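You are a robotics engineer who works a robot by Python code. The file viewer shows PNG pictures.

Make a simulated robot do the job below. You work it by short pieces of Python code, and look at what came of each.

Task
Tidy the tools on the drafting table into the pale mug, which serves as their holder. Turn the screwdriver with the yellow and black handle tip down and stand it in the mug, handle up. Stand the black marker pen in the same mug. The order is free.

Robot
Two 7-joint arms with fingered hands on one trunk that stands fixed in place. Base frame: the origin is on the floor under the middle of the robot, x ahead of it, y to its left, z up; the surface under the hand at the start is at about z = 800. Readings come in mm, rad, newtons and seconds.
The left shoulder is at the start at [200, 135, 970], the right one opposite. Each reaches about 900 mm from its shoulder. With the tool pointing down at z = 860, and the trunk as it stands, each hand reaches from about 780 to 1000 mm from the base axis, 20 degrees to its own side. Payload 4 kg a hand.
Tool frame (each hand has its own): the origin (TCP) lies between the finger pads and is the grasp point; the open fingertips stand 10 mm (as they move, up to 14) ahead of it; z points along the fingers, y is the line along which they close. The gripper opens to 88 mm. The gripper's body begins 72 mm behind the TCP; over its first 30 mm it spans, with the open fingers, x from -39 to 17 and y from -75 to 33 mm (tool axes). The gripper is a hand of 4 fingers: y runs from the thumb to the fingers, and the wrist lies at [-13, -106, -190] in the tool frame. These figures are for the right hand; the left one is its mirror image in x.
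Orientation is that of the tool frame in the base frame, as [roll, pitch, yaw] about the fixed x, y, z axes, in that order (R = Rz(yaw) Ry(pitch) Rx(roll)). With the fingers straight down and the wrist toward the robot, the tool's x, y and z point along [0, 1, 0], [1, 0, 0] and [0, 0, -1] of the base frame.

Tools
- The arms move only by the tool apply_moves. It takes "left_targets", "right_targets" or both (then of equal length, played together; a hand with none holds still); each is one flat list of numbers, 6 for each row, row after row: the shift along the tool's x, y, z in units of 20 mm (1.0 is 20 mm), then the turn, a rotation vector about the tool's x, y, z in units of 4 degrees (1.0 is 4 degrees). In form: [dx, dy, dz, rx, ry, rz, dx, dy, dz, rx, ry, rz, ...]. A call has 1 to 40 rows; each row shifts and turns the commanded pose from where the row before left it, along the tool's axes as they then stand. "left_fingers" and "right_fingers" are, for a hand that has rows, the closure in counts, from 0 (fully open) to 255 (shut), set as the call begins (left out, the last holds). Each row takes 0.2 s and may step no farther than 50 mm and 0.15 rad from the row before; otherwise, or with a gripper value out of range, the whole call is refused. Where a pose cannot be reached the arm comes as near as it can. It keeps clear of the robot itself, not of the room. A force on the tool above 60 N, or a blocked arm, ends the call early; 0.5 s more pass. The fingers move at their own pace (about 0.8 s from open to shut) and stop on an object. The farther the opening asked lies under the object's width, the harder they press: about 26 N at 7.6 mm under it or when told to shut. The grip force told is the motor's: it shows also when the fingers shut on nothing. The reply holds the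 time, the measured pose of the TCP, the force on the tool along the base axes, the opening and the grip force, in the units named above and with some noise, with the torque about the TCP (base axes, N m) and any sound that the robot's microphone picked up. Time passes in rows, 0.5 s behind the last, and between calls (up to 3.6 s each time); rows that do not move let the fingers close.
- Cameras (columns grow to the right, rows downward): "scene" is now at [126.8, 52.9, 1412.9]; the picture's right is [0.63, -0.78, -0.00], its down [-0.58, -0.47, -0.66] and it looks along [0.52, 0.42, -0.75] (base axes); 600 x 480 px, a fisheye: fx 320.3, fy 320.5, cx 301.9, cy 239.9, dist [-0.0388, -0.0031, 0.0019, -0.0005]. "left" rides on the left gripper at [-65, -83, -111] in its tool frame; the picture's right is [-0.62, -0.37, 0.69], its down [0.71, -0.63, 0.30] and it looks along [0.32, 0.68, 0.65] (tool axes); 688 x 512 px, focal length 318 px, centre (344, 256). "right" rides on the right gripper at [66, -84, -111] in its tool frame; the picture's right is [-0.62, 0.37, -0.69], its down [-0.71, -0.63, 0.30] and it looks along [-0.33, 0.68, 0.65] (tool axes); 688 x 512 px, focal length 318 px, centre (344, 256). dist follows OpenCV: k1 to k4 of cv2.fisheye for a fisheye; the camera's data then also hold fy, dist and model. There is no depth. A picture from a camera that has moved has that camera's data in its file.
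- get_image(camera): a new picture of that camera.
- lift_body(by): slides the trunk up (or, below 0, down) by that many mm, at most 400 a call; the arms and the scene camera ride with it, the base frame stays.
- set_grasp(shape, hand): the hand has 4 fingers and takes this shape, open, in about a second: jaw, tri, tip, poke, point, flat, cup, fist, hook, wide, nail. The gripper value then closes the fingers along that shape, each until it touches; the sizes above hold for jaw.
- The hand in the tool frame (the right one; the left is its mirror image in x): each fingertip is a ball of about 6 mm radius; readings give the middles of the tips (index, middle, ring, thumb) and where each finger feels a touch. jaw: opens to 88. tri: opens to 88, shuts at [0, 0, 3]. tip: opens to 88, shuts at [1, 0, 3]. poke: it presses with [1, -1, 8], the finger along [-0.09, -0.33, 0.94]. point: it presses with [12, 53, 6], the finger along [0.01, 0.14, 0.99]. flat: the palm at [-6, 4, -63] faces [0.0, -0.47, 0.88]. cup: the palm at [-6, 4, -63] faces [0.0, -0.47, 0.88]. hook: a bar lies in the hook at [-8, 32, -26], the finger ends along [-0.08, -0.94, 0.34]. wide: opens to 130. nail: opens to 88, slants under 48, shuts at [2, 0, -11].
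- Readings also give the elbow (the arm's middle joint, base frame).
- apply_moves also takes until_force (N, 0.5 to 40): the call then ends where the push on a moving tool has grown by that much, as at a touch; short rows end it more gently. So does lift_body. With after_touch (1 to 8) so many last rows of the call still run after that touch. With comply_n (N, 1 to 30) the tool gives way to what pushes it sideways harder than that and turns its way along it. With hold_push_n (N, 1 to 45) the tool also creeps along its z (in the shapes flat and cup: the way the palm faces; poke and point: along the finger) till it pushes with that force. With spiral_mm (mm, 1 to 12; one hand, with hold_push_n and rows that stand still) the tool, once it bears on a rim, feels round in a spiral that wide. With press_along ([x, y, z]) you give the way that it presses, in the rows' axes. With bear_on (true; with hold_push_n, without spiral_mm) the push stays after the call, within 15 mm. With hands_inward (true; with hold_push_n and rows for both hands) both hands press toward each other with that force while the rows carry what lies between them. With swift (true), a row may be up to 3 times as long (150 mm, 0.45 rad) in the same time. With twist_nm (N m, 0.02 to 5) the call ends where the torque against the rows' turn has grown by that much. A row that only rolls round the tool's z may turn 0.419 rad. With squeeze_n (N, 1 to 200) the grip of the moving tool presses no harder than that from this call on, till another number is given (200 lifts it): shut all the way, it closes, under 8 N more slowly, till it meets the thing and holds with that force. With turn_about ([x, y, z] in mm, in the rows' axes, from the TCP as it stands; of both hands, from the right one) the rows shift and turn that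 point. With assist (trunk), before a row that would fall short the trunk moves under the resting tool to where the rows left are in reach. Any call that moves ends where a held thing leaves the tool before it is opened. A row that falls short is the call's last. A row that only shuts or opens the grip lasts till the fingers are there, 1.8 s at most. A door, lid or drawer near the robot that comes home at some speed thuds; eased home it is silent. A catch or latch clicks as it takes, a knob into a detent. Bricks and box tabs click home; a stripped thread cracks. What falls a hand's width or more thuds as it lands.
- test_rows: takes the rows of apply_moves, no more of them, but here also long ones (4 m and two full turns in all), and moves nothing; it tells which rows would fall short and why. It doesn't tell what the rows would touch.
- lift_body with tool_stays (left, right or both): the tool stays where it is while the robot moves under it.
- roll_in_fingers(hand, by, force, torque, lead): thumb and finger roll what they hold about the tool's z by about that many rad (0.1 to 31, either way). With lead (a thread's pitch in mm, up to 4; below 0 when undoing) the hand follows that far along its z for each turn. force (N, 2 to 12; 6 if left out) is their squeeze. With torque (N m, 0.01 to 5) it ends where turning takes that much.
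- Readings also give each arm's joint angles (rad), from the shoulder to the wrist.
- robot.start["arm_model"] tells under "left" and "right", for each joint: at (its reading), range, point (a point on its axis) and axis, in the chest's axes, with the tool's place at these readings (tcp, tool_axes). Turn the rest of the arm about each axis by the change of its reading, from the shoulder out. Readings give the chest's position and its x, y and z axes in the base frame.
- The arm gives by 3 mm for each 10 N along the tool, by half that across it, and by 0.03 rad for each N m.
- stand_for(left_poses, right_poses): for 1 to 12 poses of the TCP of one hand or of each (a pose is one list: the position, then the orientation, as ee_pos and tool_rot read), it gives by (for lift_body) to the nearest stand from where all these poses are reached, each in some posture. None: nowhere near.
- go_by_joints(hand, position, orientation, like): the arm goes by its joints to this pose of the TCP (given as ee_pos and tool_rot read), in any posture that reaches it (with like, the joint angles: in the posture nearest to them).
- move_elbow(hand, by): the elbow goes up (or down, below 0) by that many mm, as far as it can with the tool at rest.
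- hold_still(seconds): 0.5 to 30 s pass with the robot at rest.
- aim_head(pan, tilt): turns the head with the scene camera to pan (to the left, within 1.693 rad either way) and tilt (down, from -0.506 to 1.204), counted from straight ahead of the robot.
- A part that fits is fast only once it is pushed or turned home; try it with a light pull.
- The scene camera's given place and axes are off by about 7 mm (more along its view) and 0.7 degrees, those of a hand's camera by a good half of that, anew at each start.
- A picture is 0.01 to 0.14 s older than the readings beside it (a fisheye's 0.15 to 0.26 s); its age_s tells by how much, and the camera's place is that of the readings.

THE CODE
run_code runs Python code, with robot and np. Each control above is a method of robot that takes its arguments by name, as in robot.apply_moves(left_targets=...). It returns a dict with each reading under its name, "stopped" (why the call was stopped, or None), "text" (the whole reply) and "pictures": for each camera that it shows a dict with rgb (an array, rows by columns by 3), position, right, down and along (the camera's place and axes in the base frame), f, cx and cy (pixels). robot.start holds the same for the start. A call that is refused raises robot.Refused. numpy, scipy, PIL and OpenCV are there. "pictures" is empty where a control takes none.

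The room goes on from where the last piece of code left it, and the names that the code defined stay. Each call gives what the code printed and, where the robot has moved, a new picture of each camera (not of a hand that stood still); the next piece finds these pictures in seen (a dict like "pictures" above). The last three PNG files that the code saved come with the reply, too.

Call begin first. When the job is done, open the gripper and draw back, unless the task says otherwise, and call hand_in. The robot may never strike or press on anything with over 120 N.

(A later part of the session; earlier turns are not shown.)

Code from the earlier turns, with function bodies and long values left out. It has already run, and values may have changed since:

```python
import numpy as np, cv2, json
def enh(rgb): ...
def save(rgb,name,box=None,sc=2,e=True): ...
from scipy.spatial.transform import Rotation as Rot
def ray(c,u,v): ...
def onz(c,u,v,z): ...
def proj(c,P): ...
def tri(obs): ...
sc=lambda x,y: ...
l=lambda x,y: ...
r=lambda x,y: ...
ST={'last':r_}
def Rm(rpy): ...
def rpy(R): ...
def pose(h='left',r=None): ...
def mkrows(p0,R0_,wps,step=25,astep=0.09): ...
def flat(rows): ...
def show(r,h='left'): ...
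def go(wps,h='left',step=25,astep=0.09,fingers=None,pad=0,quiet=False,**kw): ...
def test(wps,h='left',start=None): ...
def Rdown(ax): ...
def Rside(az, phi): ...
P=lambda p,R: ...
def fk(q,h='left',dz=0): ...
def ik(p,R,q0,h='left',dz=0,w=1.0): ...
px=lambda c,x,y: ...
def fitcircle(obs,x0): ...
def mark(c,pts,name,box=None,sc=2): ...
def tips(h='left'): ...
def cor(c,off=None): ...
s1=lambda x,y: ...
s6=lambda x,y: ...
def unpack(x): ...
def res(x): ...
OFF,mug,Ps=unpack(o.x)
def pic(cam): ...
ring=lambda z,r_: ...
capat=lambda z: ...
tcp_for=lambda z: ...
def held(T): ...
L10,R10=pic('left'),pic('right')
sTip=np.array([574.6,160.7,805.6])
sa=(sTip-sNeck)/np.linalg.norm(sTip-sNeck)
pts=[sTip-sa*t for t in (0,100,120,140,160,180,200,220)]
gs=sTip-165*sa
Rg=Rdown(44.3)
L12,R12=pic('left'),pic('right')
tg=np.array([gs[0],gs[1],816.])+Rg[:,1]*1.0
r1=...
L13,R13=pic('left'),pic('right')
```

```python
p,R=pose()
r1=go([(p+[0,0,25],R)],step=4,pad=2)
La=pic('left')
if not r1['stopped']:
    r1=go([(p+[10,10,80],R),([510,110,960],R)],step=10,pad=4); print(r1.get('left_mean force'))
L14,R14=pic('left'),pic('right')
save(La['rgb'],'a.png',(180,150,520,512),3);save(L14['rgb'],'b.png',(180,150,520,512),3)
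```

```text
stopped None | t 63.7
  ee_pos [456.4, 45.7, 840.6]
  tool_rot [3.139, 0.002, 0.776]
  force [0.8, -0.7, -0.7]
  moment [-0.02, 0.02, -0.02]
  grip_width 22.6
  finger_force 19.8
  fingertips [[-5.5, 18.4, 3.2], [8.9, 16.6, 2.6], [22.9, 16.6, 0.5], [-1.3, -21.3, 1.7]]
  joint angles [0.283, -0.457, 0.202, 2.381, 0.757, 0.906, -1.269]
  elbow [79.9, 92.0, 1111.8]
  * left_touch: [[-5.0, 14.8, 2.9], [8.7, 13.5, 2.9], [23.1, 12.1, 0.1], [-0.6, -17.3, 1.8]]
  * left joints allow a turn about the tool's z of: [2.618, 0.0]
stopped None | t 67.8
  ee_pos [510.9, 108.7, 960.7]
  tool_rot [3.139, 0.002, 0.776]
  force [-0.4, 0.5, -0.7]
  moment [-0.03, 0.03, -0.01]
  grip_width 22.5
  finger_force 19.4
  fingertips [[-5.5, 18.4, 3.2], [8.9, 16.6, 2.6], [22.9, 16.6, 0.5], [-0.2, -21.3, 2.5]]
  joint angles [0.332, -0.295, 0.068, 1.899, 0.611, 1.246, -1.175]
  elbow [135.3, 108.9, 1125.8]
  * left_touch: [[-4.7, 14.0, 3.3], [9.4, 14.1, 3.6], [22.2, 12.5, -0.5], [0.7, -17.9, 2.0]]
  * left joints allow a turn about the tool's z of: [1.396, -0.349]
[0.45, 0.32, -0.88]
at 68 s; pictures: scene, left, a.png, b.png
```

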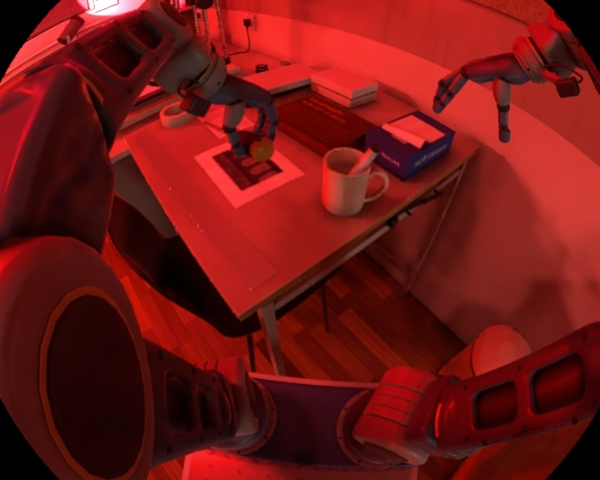

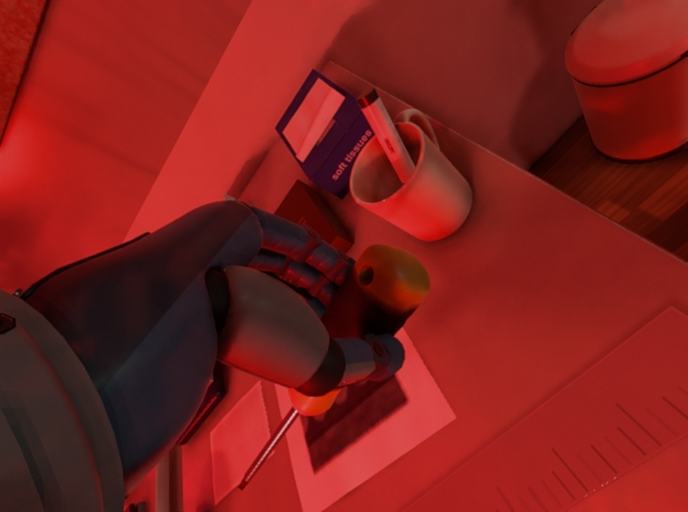

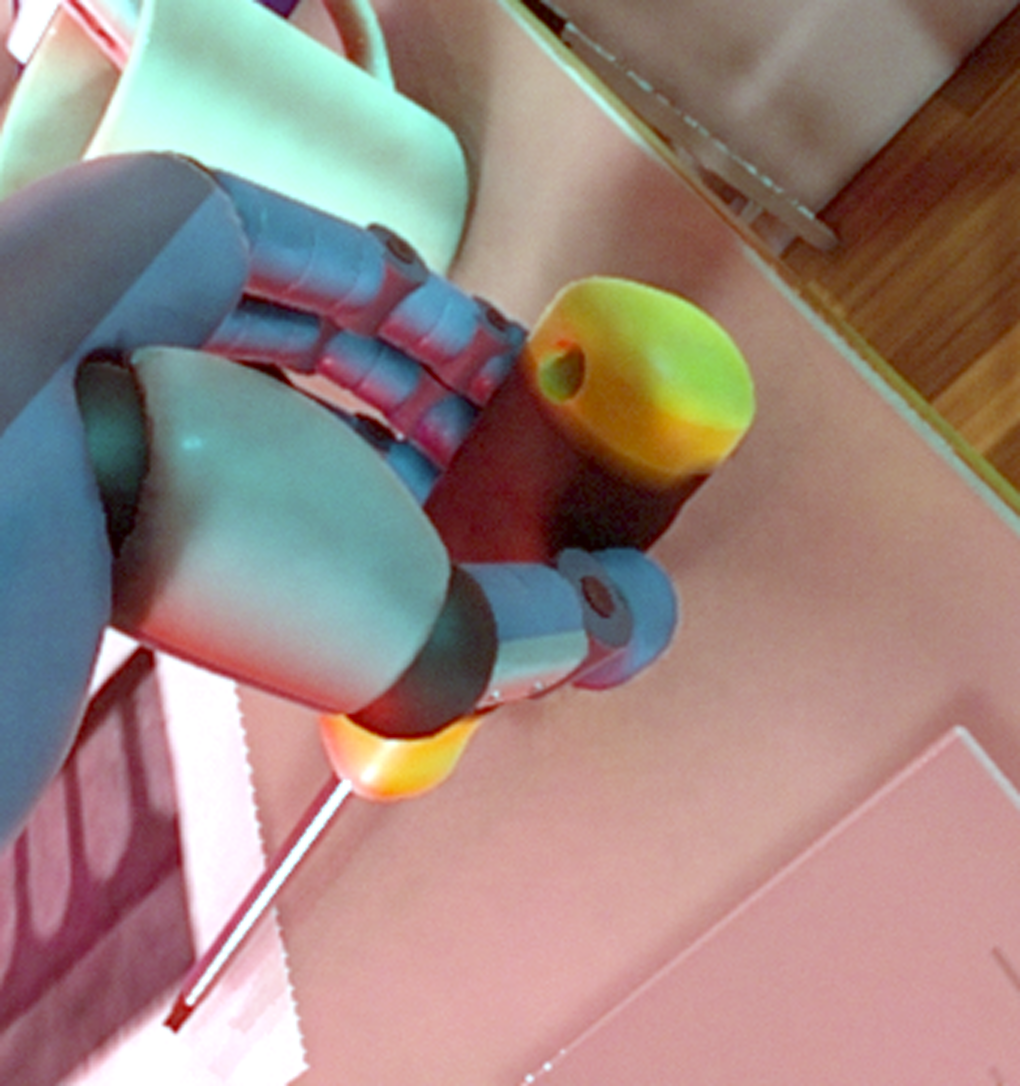

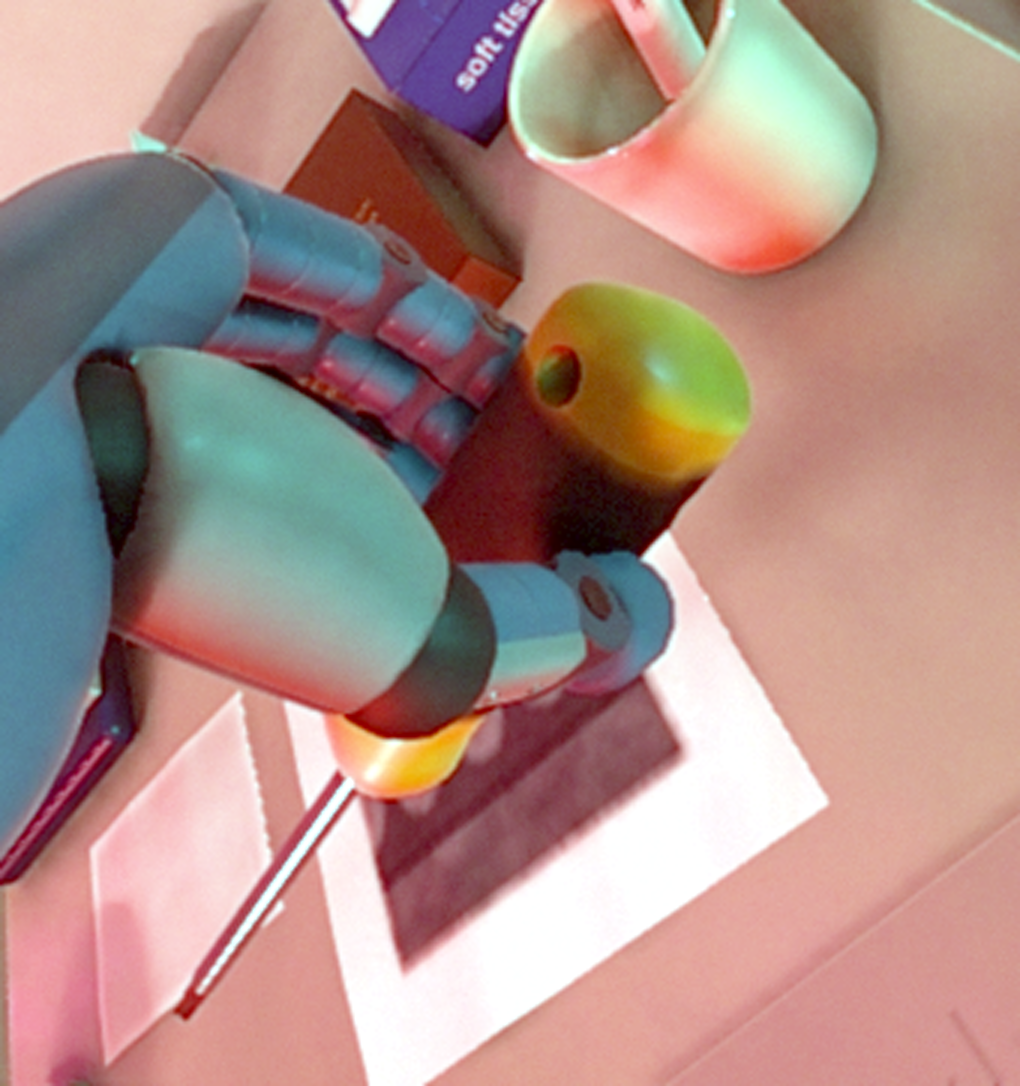

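```python
wp=[([535,110,1030],Rside(-135.7,60)),([560,70,1070],Rside(-100,5))]
test(wp)
r1=go(wp,step=12,astep=0.06,pad=3)
L15,R15,S15=pic('left'),pic('right'),pic('scene')
save(L15['rgb'],'b.png',(180,200,500,512),3);save(R15['rgb'],'c.png',(190,0,480,290),4);save(S15['rgb'],'a.png',(220,20,420,240),5)
```

```text
8 every row is in reach
left fingertips at the last pose, as now bent (base frame): [[576.0, 63.0, 1074.0], [575.0, 65.0, 1060.0], [575.0, 69.0, 1047.0], [538.0, 72.0, 1069.0]]
stopped None | t 74.1
  ee_pos [559.1, 71.1, 1068.5]
  tool_rot [-3.106, 1.479, 1.429]
  force [0.0, 0.0, -0.7]
  moment [-0.01, 0.02, 0.02]
  grip_width 21.9
  finger_force 19.5
  fingertips [[-5.0, 17.7, 3.8], [9.4, 18.2, 3.2], [22.9, 16.6, 0.5], [-0.2, -21.3, 2.5]]
  joint angles [0.389, -0.093, -0.063, 1.958, 1.501, 1.531, -0.346]
  elbow [203.0, 136.4, 1131.7]
  * left_touch: [[-5.0, 13.5, 4.1], [10.6, 13.7, 2.6], [21.4, 11.9, 0.0], [0.2, -18.2, 2.0]]
  * left joints allow a turn about the tool's z of: [4.014, -1.571]
at 74 s; pictures: scene, left, b.png, c.png, a.png
```

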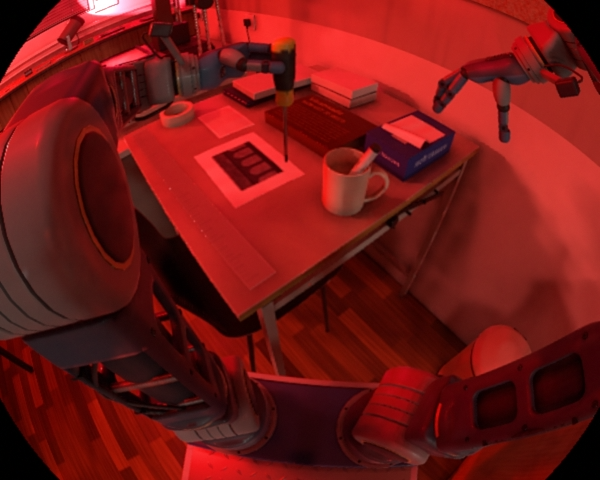

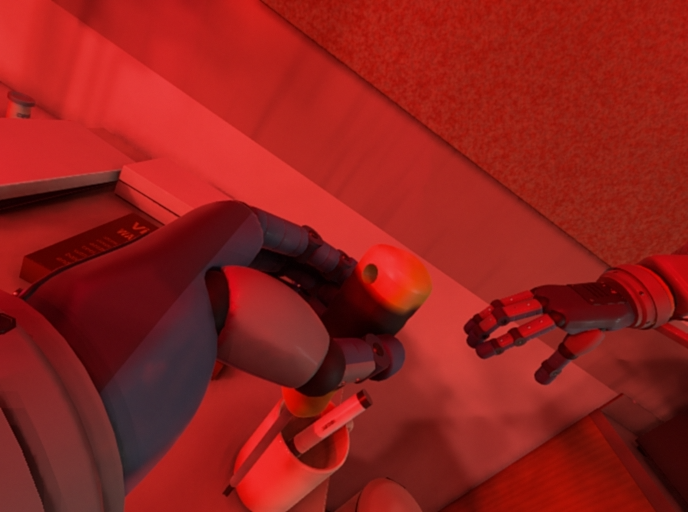

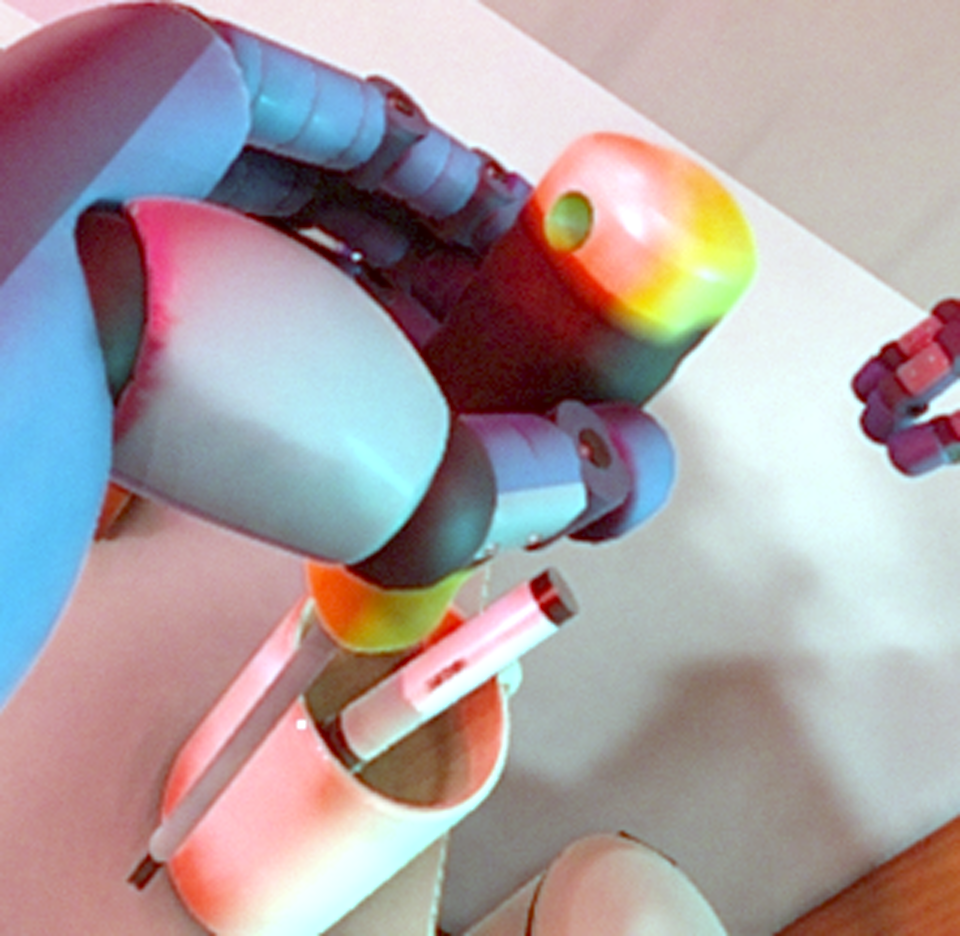

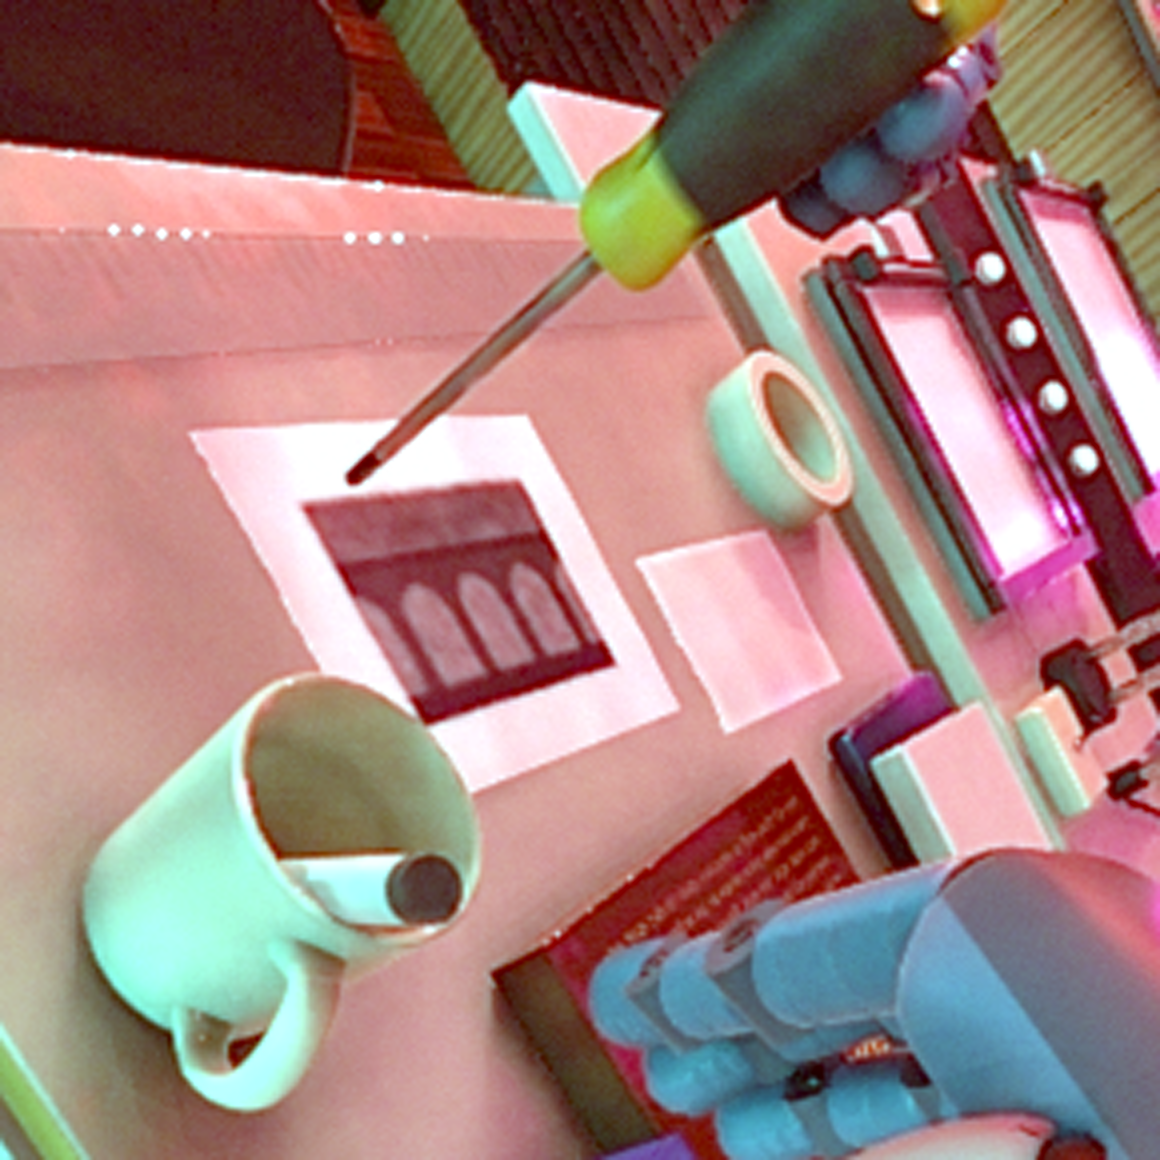

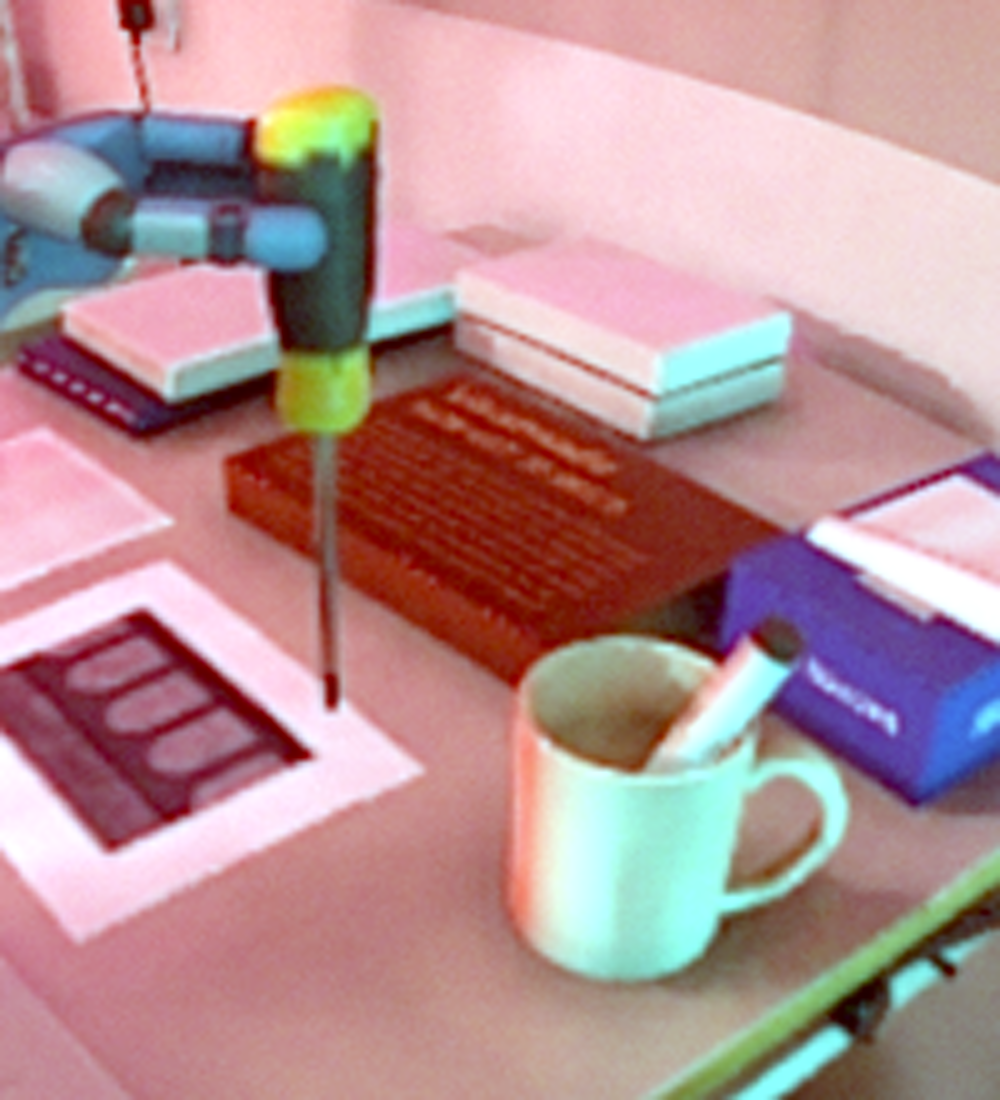

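```python
def cp(c,box,sc_): return lambda x,y:(c,box[0]+(x+.5)/sc_-.5,box[1]+(y+.5)/sc_-.5)
l15=cp(L15,(180,200),3);r15=cp(R15,(190,0),4);s15=cp(S15,(220,20),5);l10=cp(L10,(200,230),4);l14=cp(L14,(180,150),3)
p15,Rt15=pose()
tipW,e=tri([l15(136,885),r15(350,481),s15(331,709)]);print(tipW,e)
def plane(a,b):
    o,d1=ray(*a);_,d2=ray(*b);n=np.cross(d1,d2);return o,n/np.linalg.norm(n)
def linept(pl,z):
    A=np.array([n[:2] for o,n in pl]);b=np.array([n@o-n[2]*z for o,n in pl]);x=np.linalg.lstsq(A,b,rcond=None)[0];return np.r_[x,z],(A@x-b).round(1)
pl=[plane(l15(136,885),l15(327,635)),plane(r15(350,481),r15(595,260)),plane(s15(331,709),s15(323,435))]
a_,e1=linept(pl,tipW[2]);b_,e2=linept(pl,tipW[2]+100);print(a_,e1,b_,e2)
tipT=Rt15.T@(tipW-p15);axT=Rt15.T@(b_-a_);axT/=np.linalg.norm(axT);print('tipT',tipT,'axT',axT,'at grip',tipT+axT*165)
pm=[plane(l10(893,688),l10(556,955)),plane(l15(560,592),l15(358,735)),plane(s15(778,638),s15(675,762)),plane(l14(640,5),l14(690,80)),plane(r15(424,889),r15(330,885))]
for z in (812,850,894,931): q,e=linept(pm,z);print(z,(q[:2]-mug[:2]).round(1),e)
```

```text
[548.5  67.9 901.2] [0.8, 0.6, 0.8]
[548.58527563  68.12230248 901.2       ] [ 0.4  0.4 -0.4] [ 554.31288739   68.22128572 1001.2       ] [ 0.6  0.7 -0.6]
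tipT [166.16790204  -9.32395672  20.32688279] axT [-0.99332937  0.05285537 -0.10248446] at grip [ 2.26855526 -0.60282057  3.4169475 ]
812 [ 1.3 13.3] [-1.9 -1.7 -0.7  4.1 -1.4]
850 [ 0.8 -4. ] [-0.9 -0.7  0.5  1.2 -1. ]
894 [  0.1 -24. ] [ 0.2  0.6  1.9 -2.1 -0.5]
931 [ -0.4 -40.8] [ 1.2  1.6  3.  -5.  -0.1]
at 74 s; pictures: none, as the robot has not moved
```

```python
def Rlean(deg,az=-2):
    R0_=Rside(-95,6);a=R0_@axT
    t=np.radians(deg);b=np.array([np.sin(t)*np.cos(np.radians(az)),np.sin(t)*np.sin(np.radians(az)),np.cos(t)])
    v=np.cross(a,b);return Rot.from_rotvec(v/np.linalg.norm(v)*np.arccos(a@b)).as_matrix()@R0_
def at(dx,dy,z,deg): R=Rlean(deg);return (np.array([mug[0]+dx,mug[1]+dy,z])-R@tipT,R)
wp=[at(-18,60,925,15),at(-16,12,922,22),at(-16,12,905,22)]
test(wp+[at(-22,12,806,22),at(-24,12,806,28)])
r1=go(wp,step=10,astep=0.04,pad=2);print(held(tipT)-[mug[0],mug[1],0])
L16,R16,S16=pic('left'),pic('right'),pic('scene')
hp=lambda:[held(tipT+axT*t) for t in (0,50,100)]
mark(L16,ring(mug[2],mug[3])+hp(),'b.png',(150,200,470,512),3);mark(R16,ring(mug[2],mug[3])+hp(),'c.png',(190,40,480,290),4);mark(S16,ring(mug[2],mug[3])+hp(),'a.png',(250,20,450,240),5)
```

```text
6 every row is in reach
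left fingertips at the last pose, as now bent (base frame): [[643.0, -26.0, 952.0], [637.0, -23.0, 939.0], [631.0, -19.0, 928.0], [606.0, -20.0, 964.0]]
stopped None | t 77.4
  ee_pos [617.4, -18.5, 1061.7]
  tool_rot [-1.809, 1.237, 2.8]
  force [-0.2, 0.7, -0.9]
  moment [0.04, 0.0, -0.02]
  grip_width 21.9
  finger_force 20.5
  fingertips [[-5.0, 17.7, 3.8], [9.4, 18.2, 3.2], [22.9, 16.6, 0.5], [-0.2, -21.3, 2.5]]
  joint angles [0.257, -0.052, 0.119, 1.841, 1.389, 1.159, 0.087]
  elbow [218.1, 135.3, 1130.9]
  * left_touch: [[-5.0, 15.7, 4.2], [10.3, 13.5, 3.4], [22.2, 12.2, 0.0], [-0.6, -18.0, 2.6]]
  * left joints allow a turn about the tool's z of: [4.363, -2.443]
[-15.42980879  11.4277243  906.10083124]
at 77 s; pictures: scene, left, b.png, c.png, a.png
```

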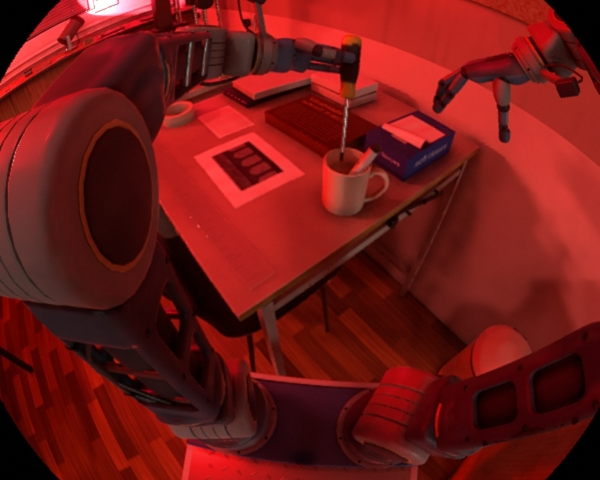

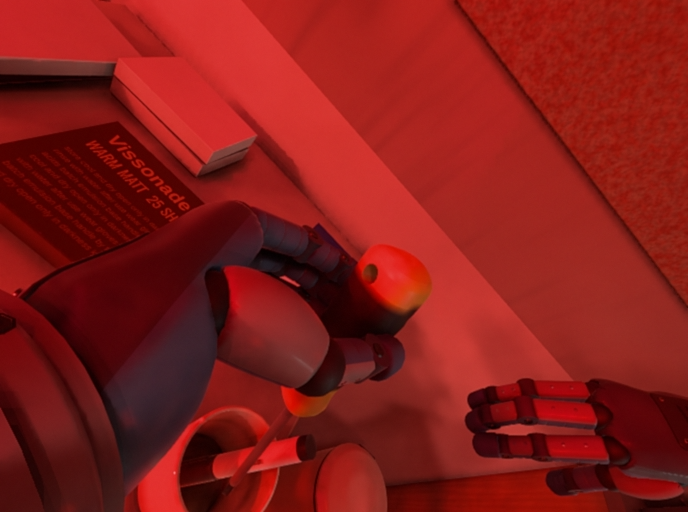

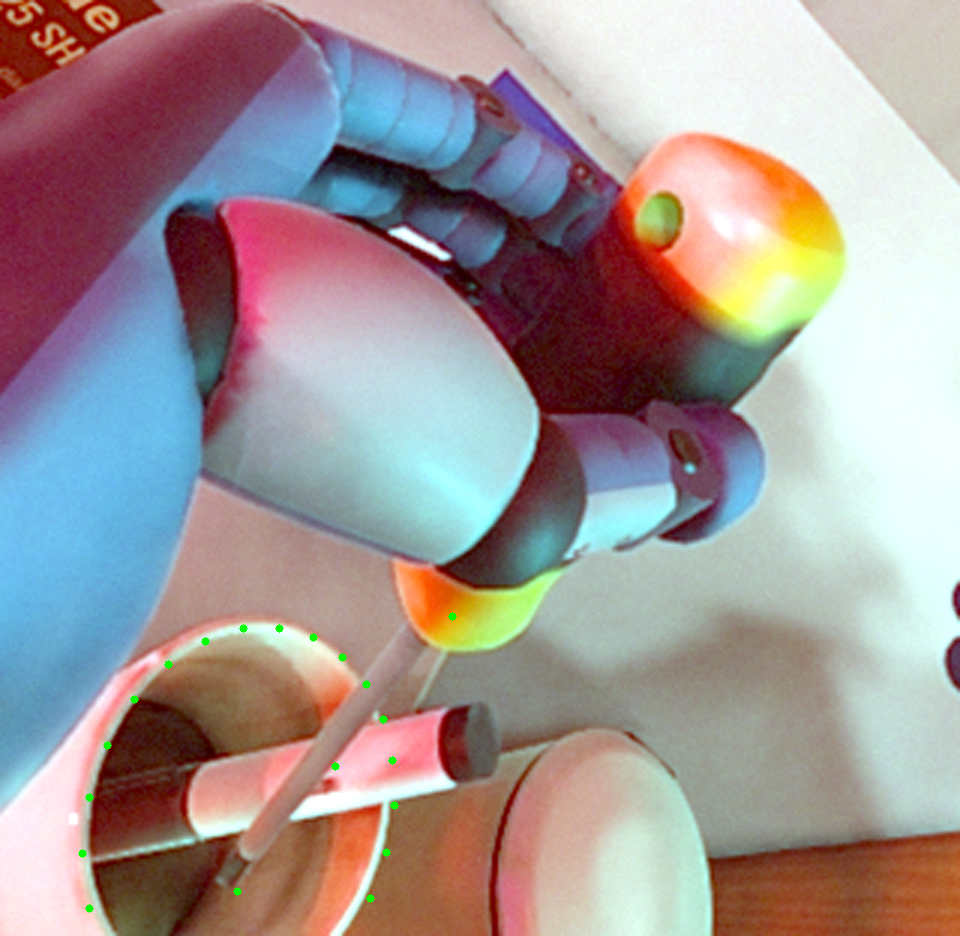

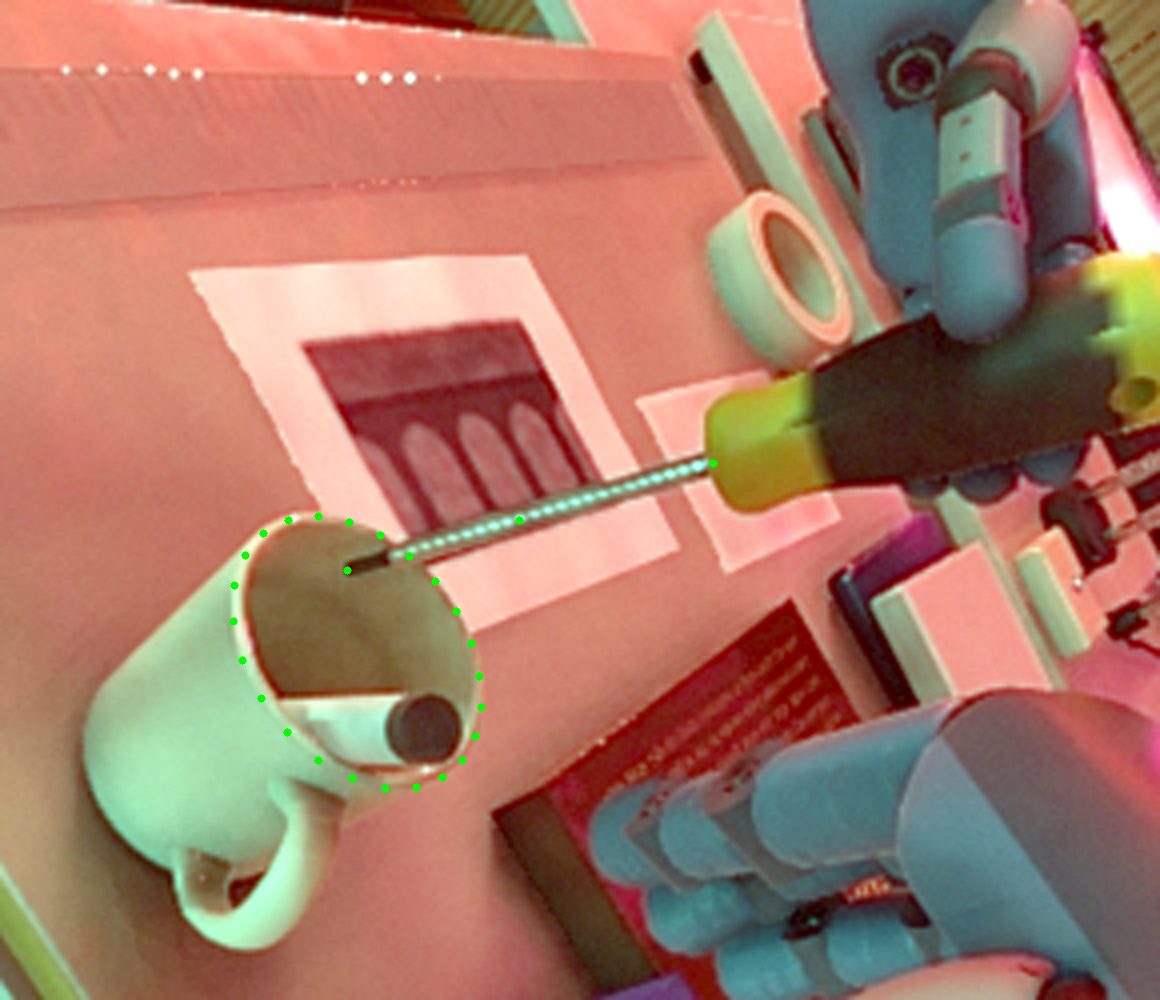

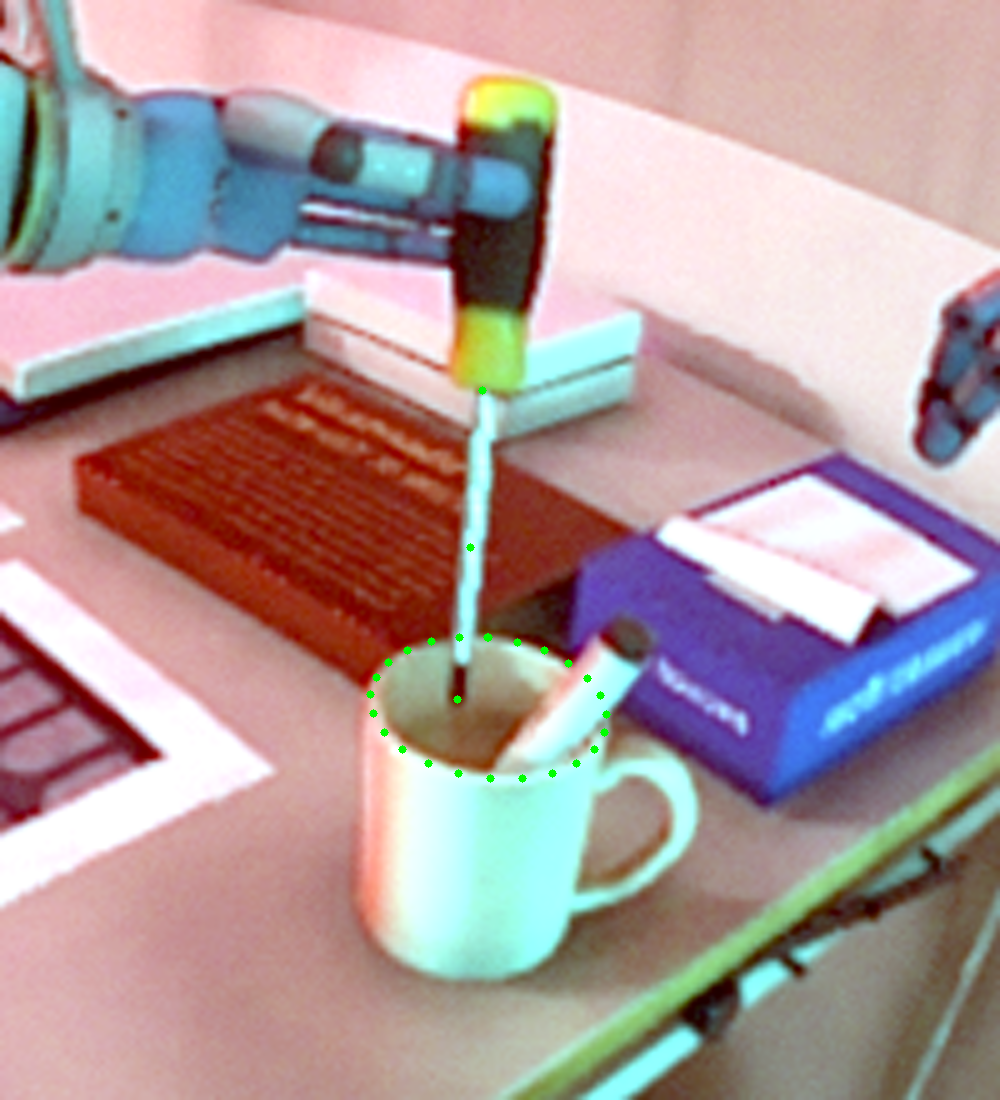

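```python
r1=go([at(-18,12,860,22),at(-23,12,822,23)],step=5,astep=0.02,until_force=2.5,quiet=True); print(r1['stopped'],held(tipT)-[mug[0],mug[1],0])
if not r1['stopped']:
    r1=go([at(-23,12,802,23)],step=1.0,until_force=2)
print(held(tipT)-[mug[0],mug[1],0])
L17,R17,S17=pic('left'),pic('right'),pic('scene')
mark(L17,hp(),'b.png',(180,280,420,512),4);mark(R17,ring(mug[2],mug[3])+hp(),'c.png',(190,90,420,290),5);mark(S17,ring(mug[2],mug[3])+hp(),'a.png',(280,70,420,230),6)
```

```text
None [-24.04635792   9.69348447 821.71050138]
stopped stopped in row 18 (left hand): the force on the tool changed by as much as was asked; the commanded pose now lies on the row's line, as far along as the tool got | t 85.6
  ee_pos [612.8, -17.9, 961.2]
  tool_rot [-1.79, 1.21, 2.82]
  force [1.0, -0.2, 0.5]
  moment [-0.01, 0.02, -0.03]
  grip_width 22.1
  finger_force 20.2
  fingertips [[-3.6, 17.3, 3.3], [9.5, 16.6, 2.9], [22.9, 16.6, 0.5], [-0.2, -21.3, 2.5]]
  joint angles [0.248, 0.005, 0.112, 2.089, 1.508, 1.117, -0.222]
  elbow [236.4, 139.9, 1129.0]
  * left_touch: [[-4.3, 13.8, 4.3], [9.0, 14.0, 2.8], [23.6, 12.0, 0.1], [-0.6, -17.8, 2.1]]
  * left joints allow a turn about the tool's z of: [4.363, -2.793]
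  * stopped in row 18 (left hand): the force on the tool changed by as much as was asked; the commanded pose now lies on the row's line, as far along as the tool got
[-24.30314344  12.30383561 807.38303447]
at 86 s; pictures: scene, left, b.png, c.png, a.png
```

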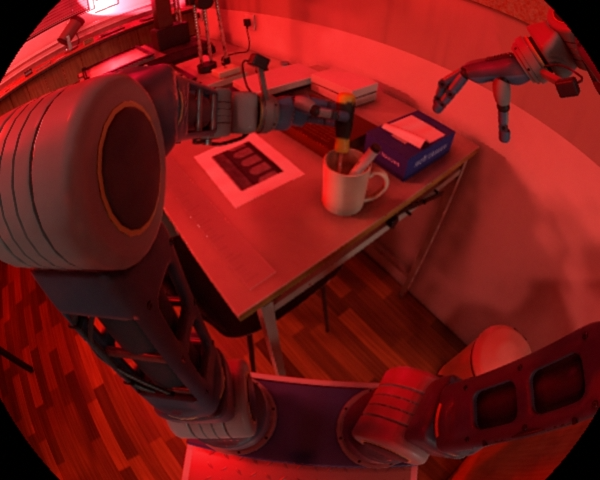

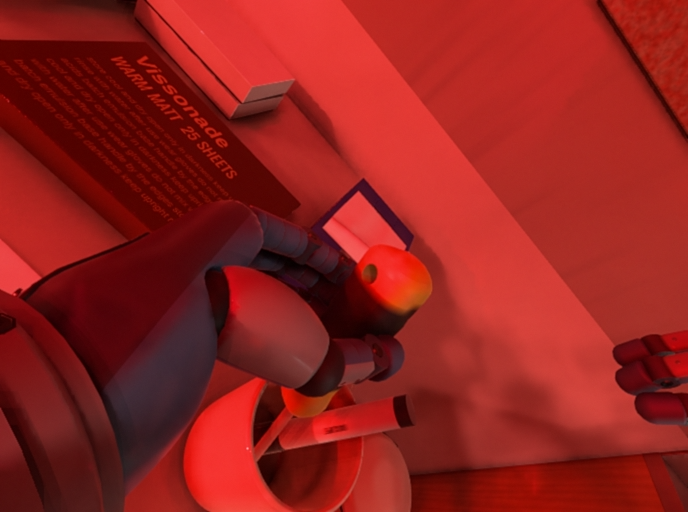

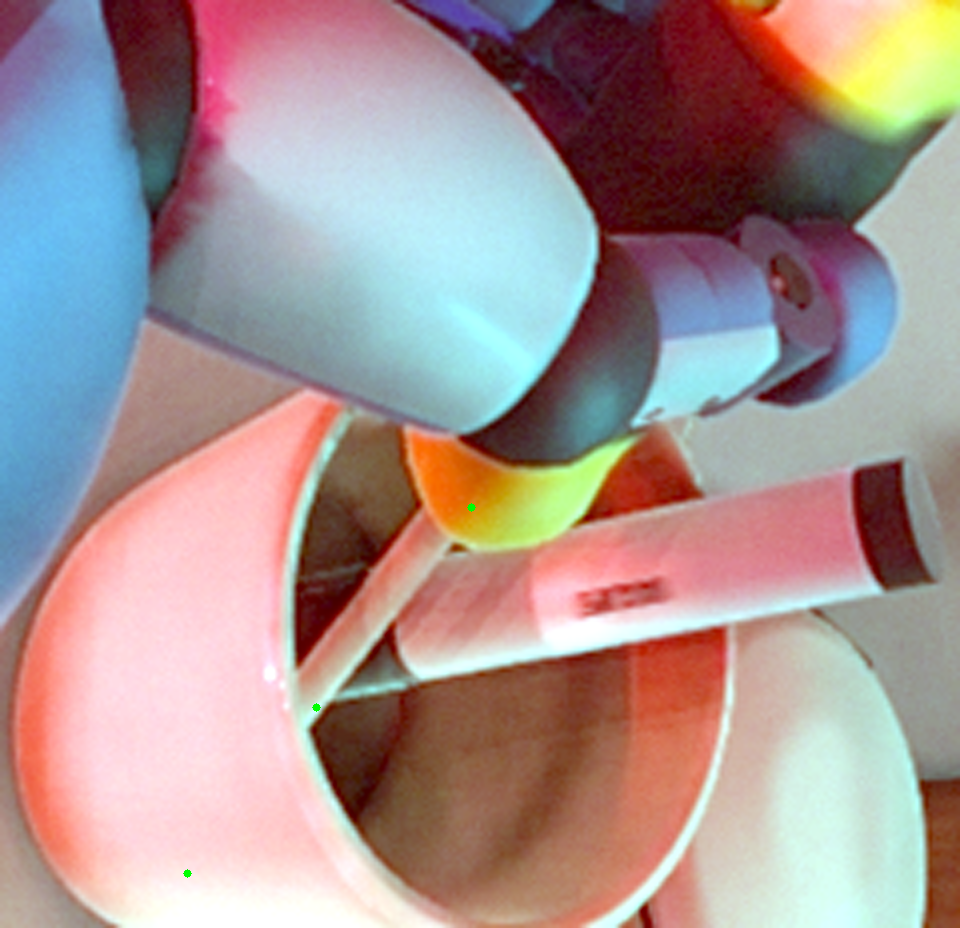

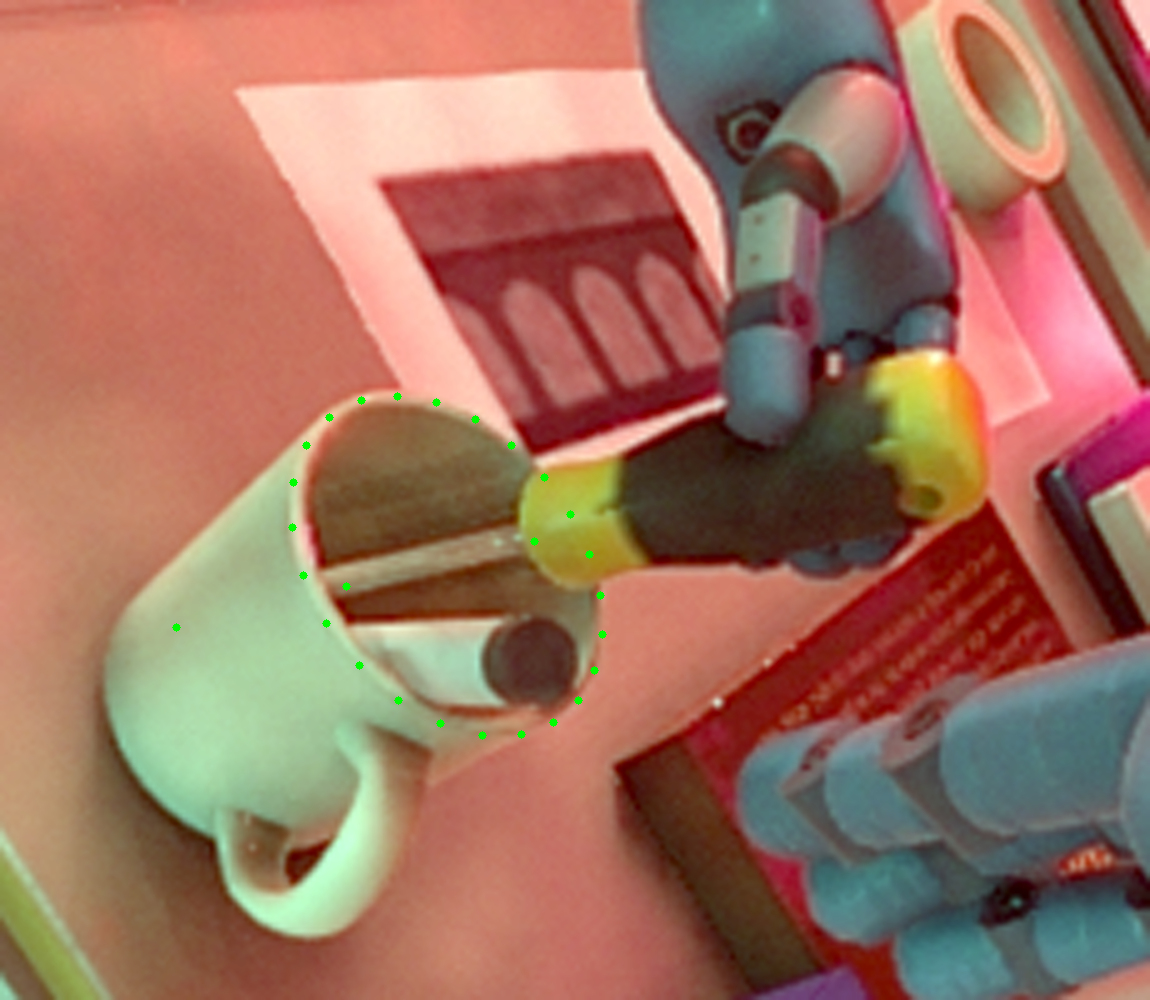

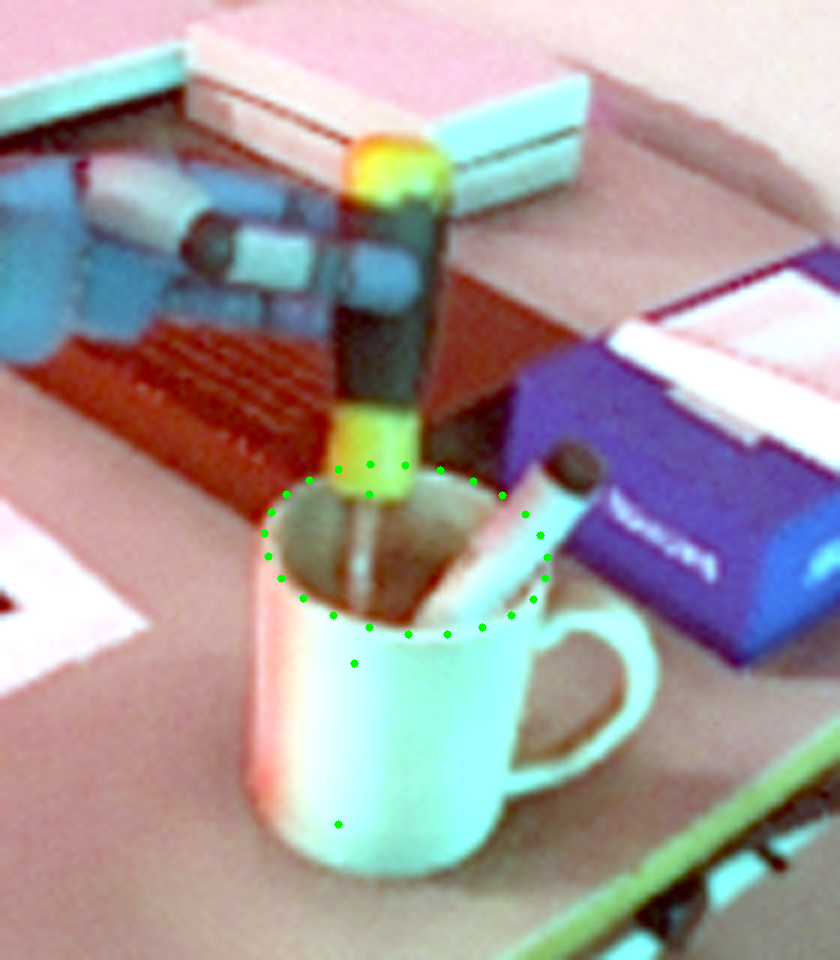

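```python
tp=held(tipT)-[mug[0],mug[1],0]
r1=go([at(tp[0],tp[1],tp[2]+0.3,d) for d in (24,25,26,27)],step=1.5,astep=0.01,until_force=1.5,pad=3)
print(r1.get('left_mean force'),held(tipT)-[mug[0],mug[1],0],np.degrees(np.arccos((pose()[1]@axT)[2])))
L18,R18,S18=pic('left'),pic('right'),pic('scene')
mark(L18,hp(),'b.png',(180,280,420,512),4);mark(R18,ring(mug[2],mug[3])+hp(),'c.png',(190,90,420,290),5);mark(S18,ring(mug[2],mug[3])+hp(),'a.png',(280,70,420,230),6)
```

```text
stopped stopped in row 10 (left hand): the force on the tool changed by as much as was asked; the commanded pose now lies on the row's line, as far along as the tool got | t 88.1
  ee_pos [624.3, -17.6, 957.4]
  tool_rot [-1.748, 1.147, 2.856]
  force [-0.1, 0.0, 1.1]
  moment [-0.01, 0.0, -0.03]
  grip_width 22.1
  finger_force 19.7
  fingertips [[-3.6, 17.3, 3.3], [9.5, 16.6, 2.9], [22.9, 16.6, 0.5], [-0.2, -21.3, 2.5]]
  joint angles [0.244, 0.04, 0.115, 2.049, 1.464, 1.11, -0.141]
  elbow [251.9, 142.7, 1128.8]
  * left_touch: [[-4.0, 14.0, 4.4], [8.6, 14.1, 2.4], [22.7, 12.5, 0.4], [-0.1, -18.0, 1.8]]
  * left joints allow a turn about the tool's z of: [4.363, -2.793]
  * stopped in row 10 (left hand): the force on the tool changed by as much as was asked; the commanded pose now lies on the row's line, as far along as the tool got
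[0.75, 0.4, 0.78] [-22.64080535  13.33779512 808.2329493 ] 26.939184544796834
at 88 s; pictures: scene, left, b.png, c.png, a.png
```

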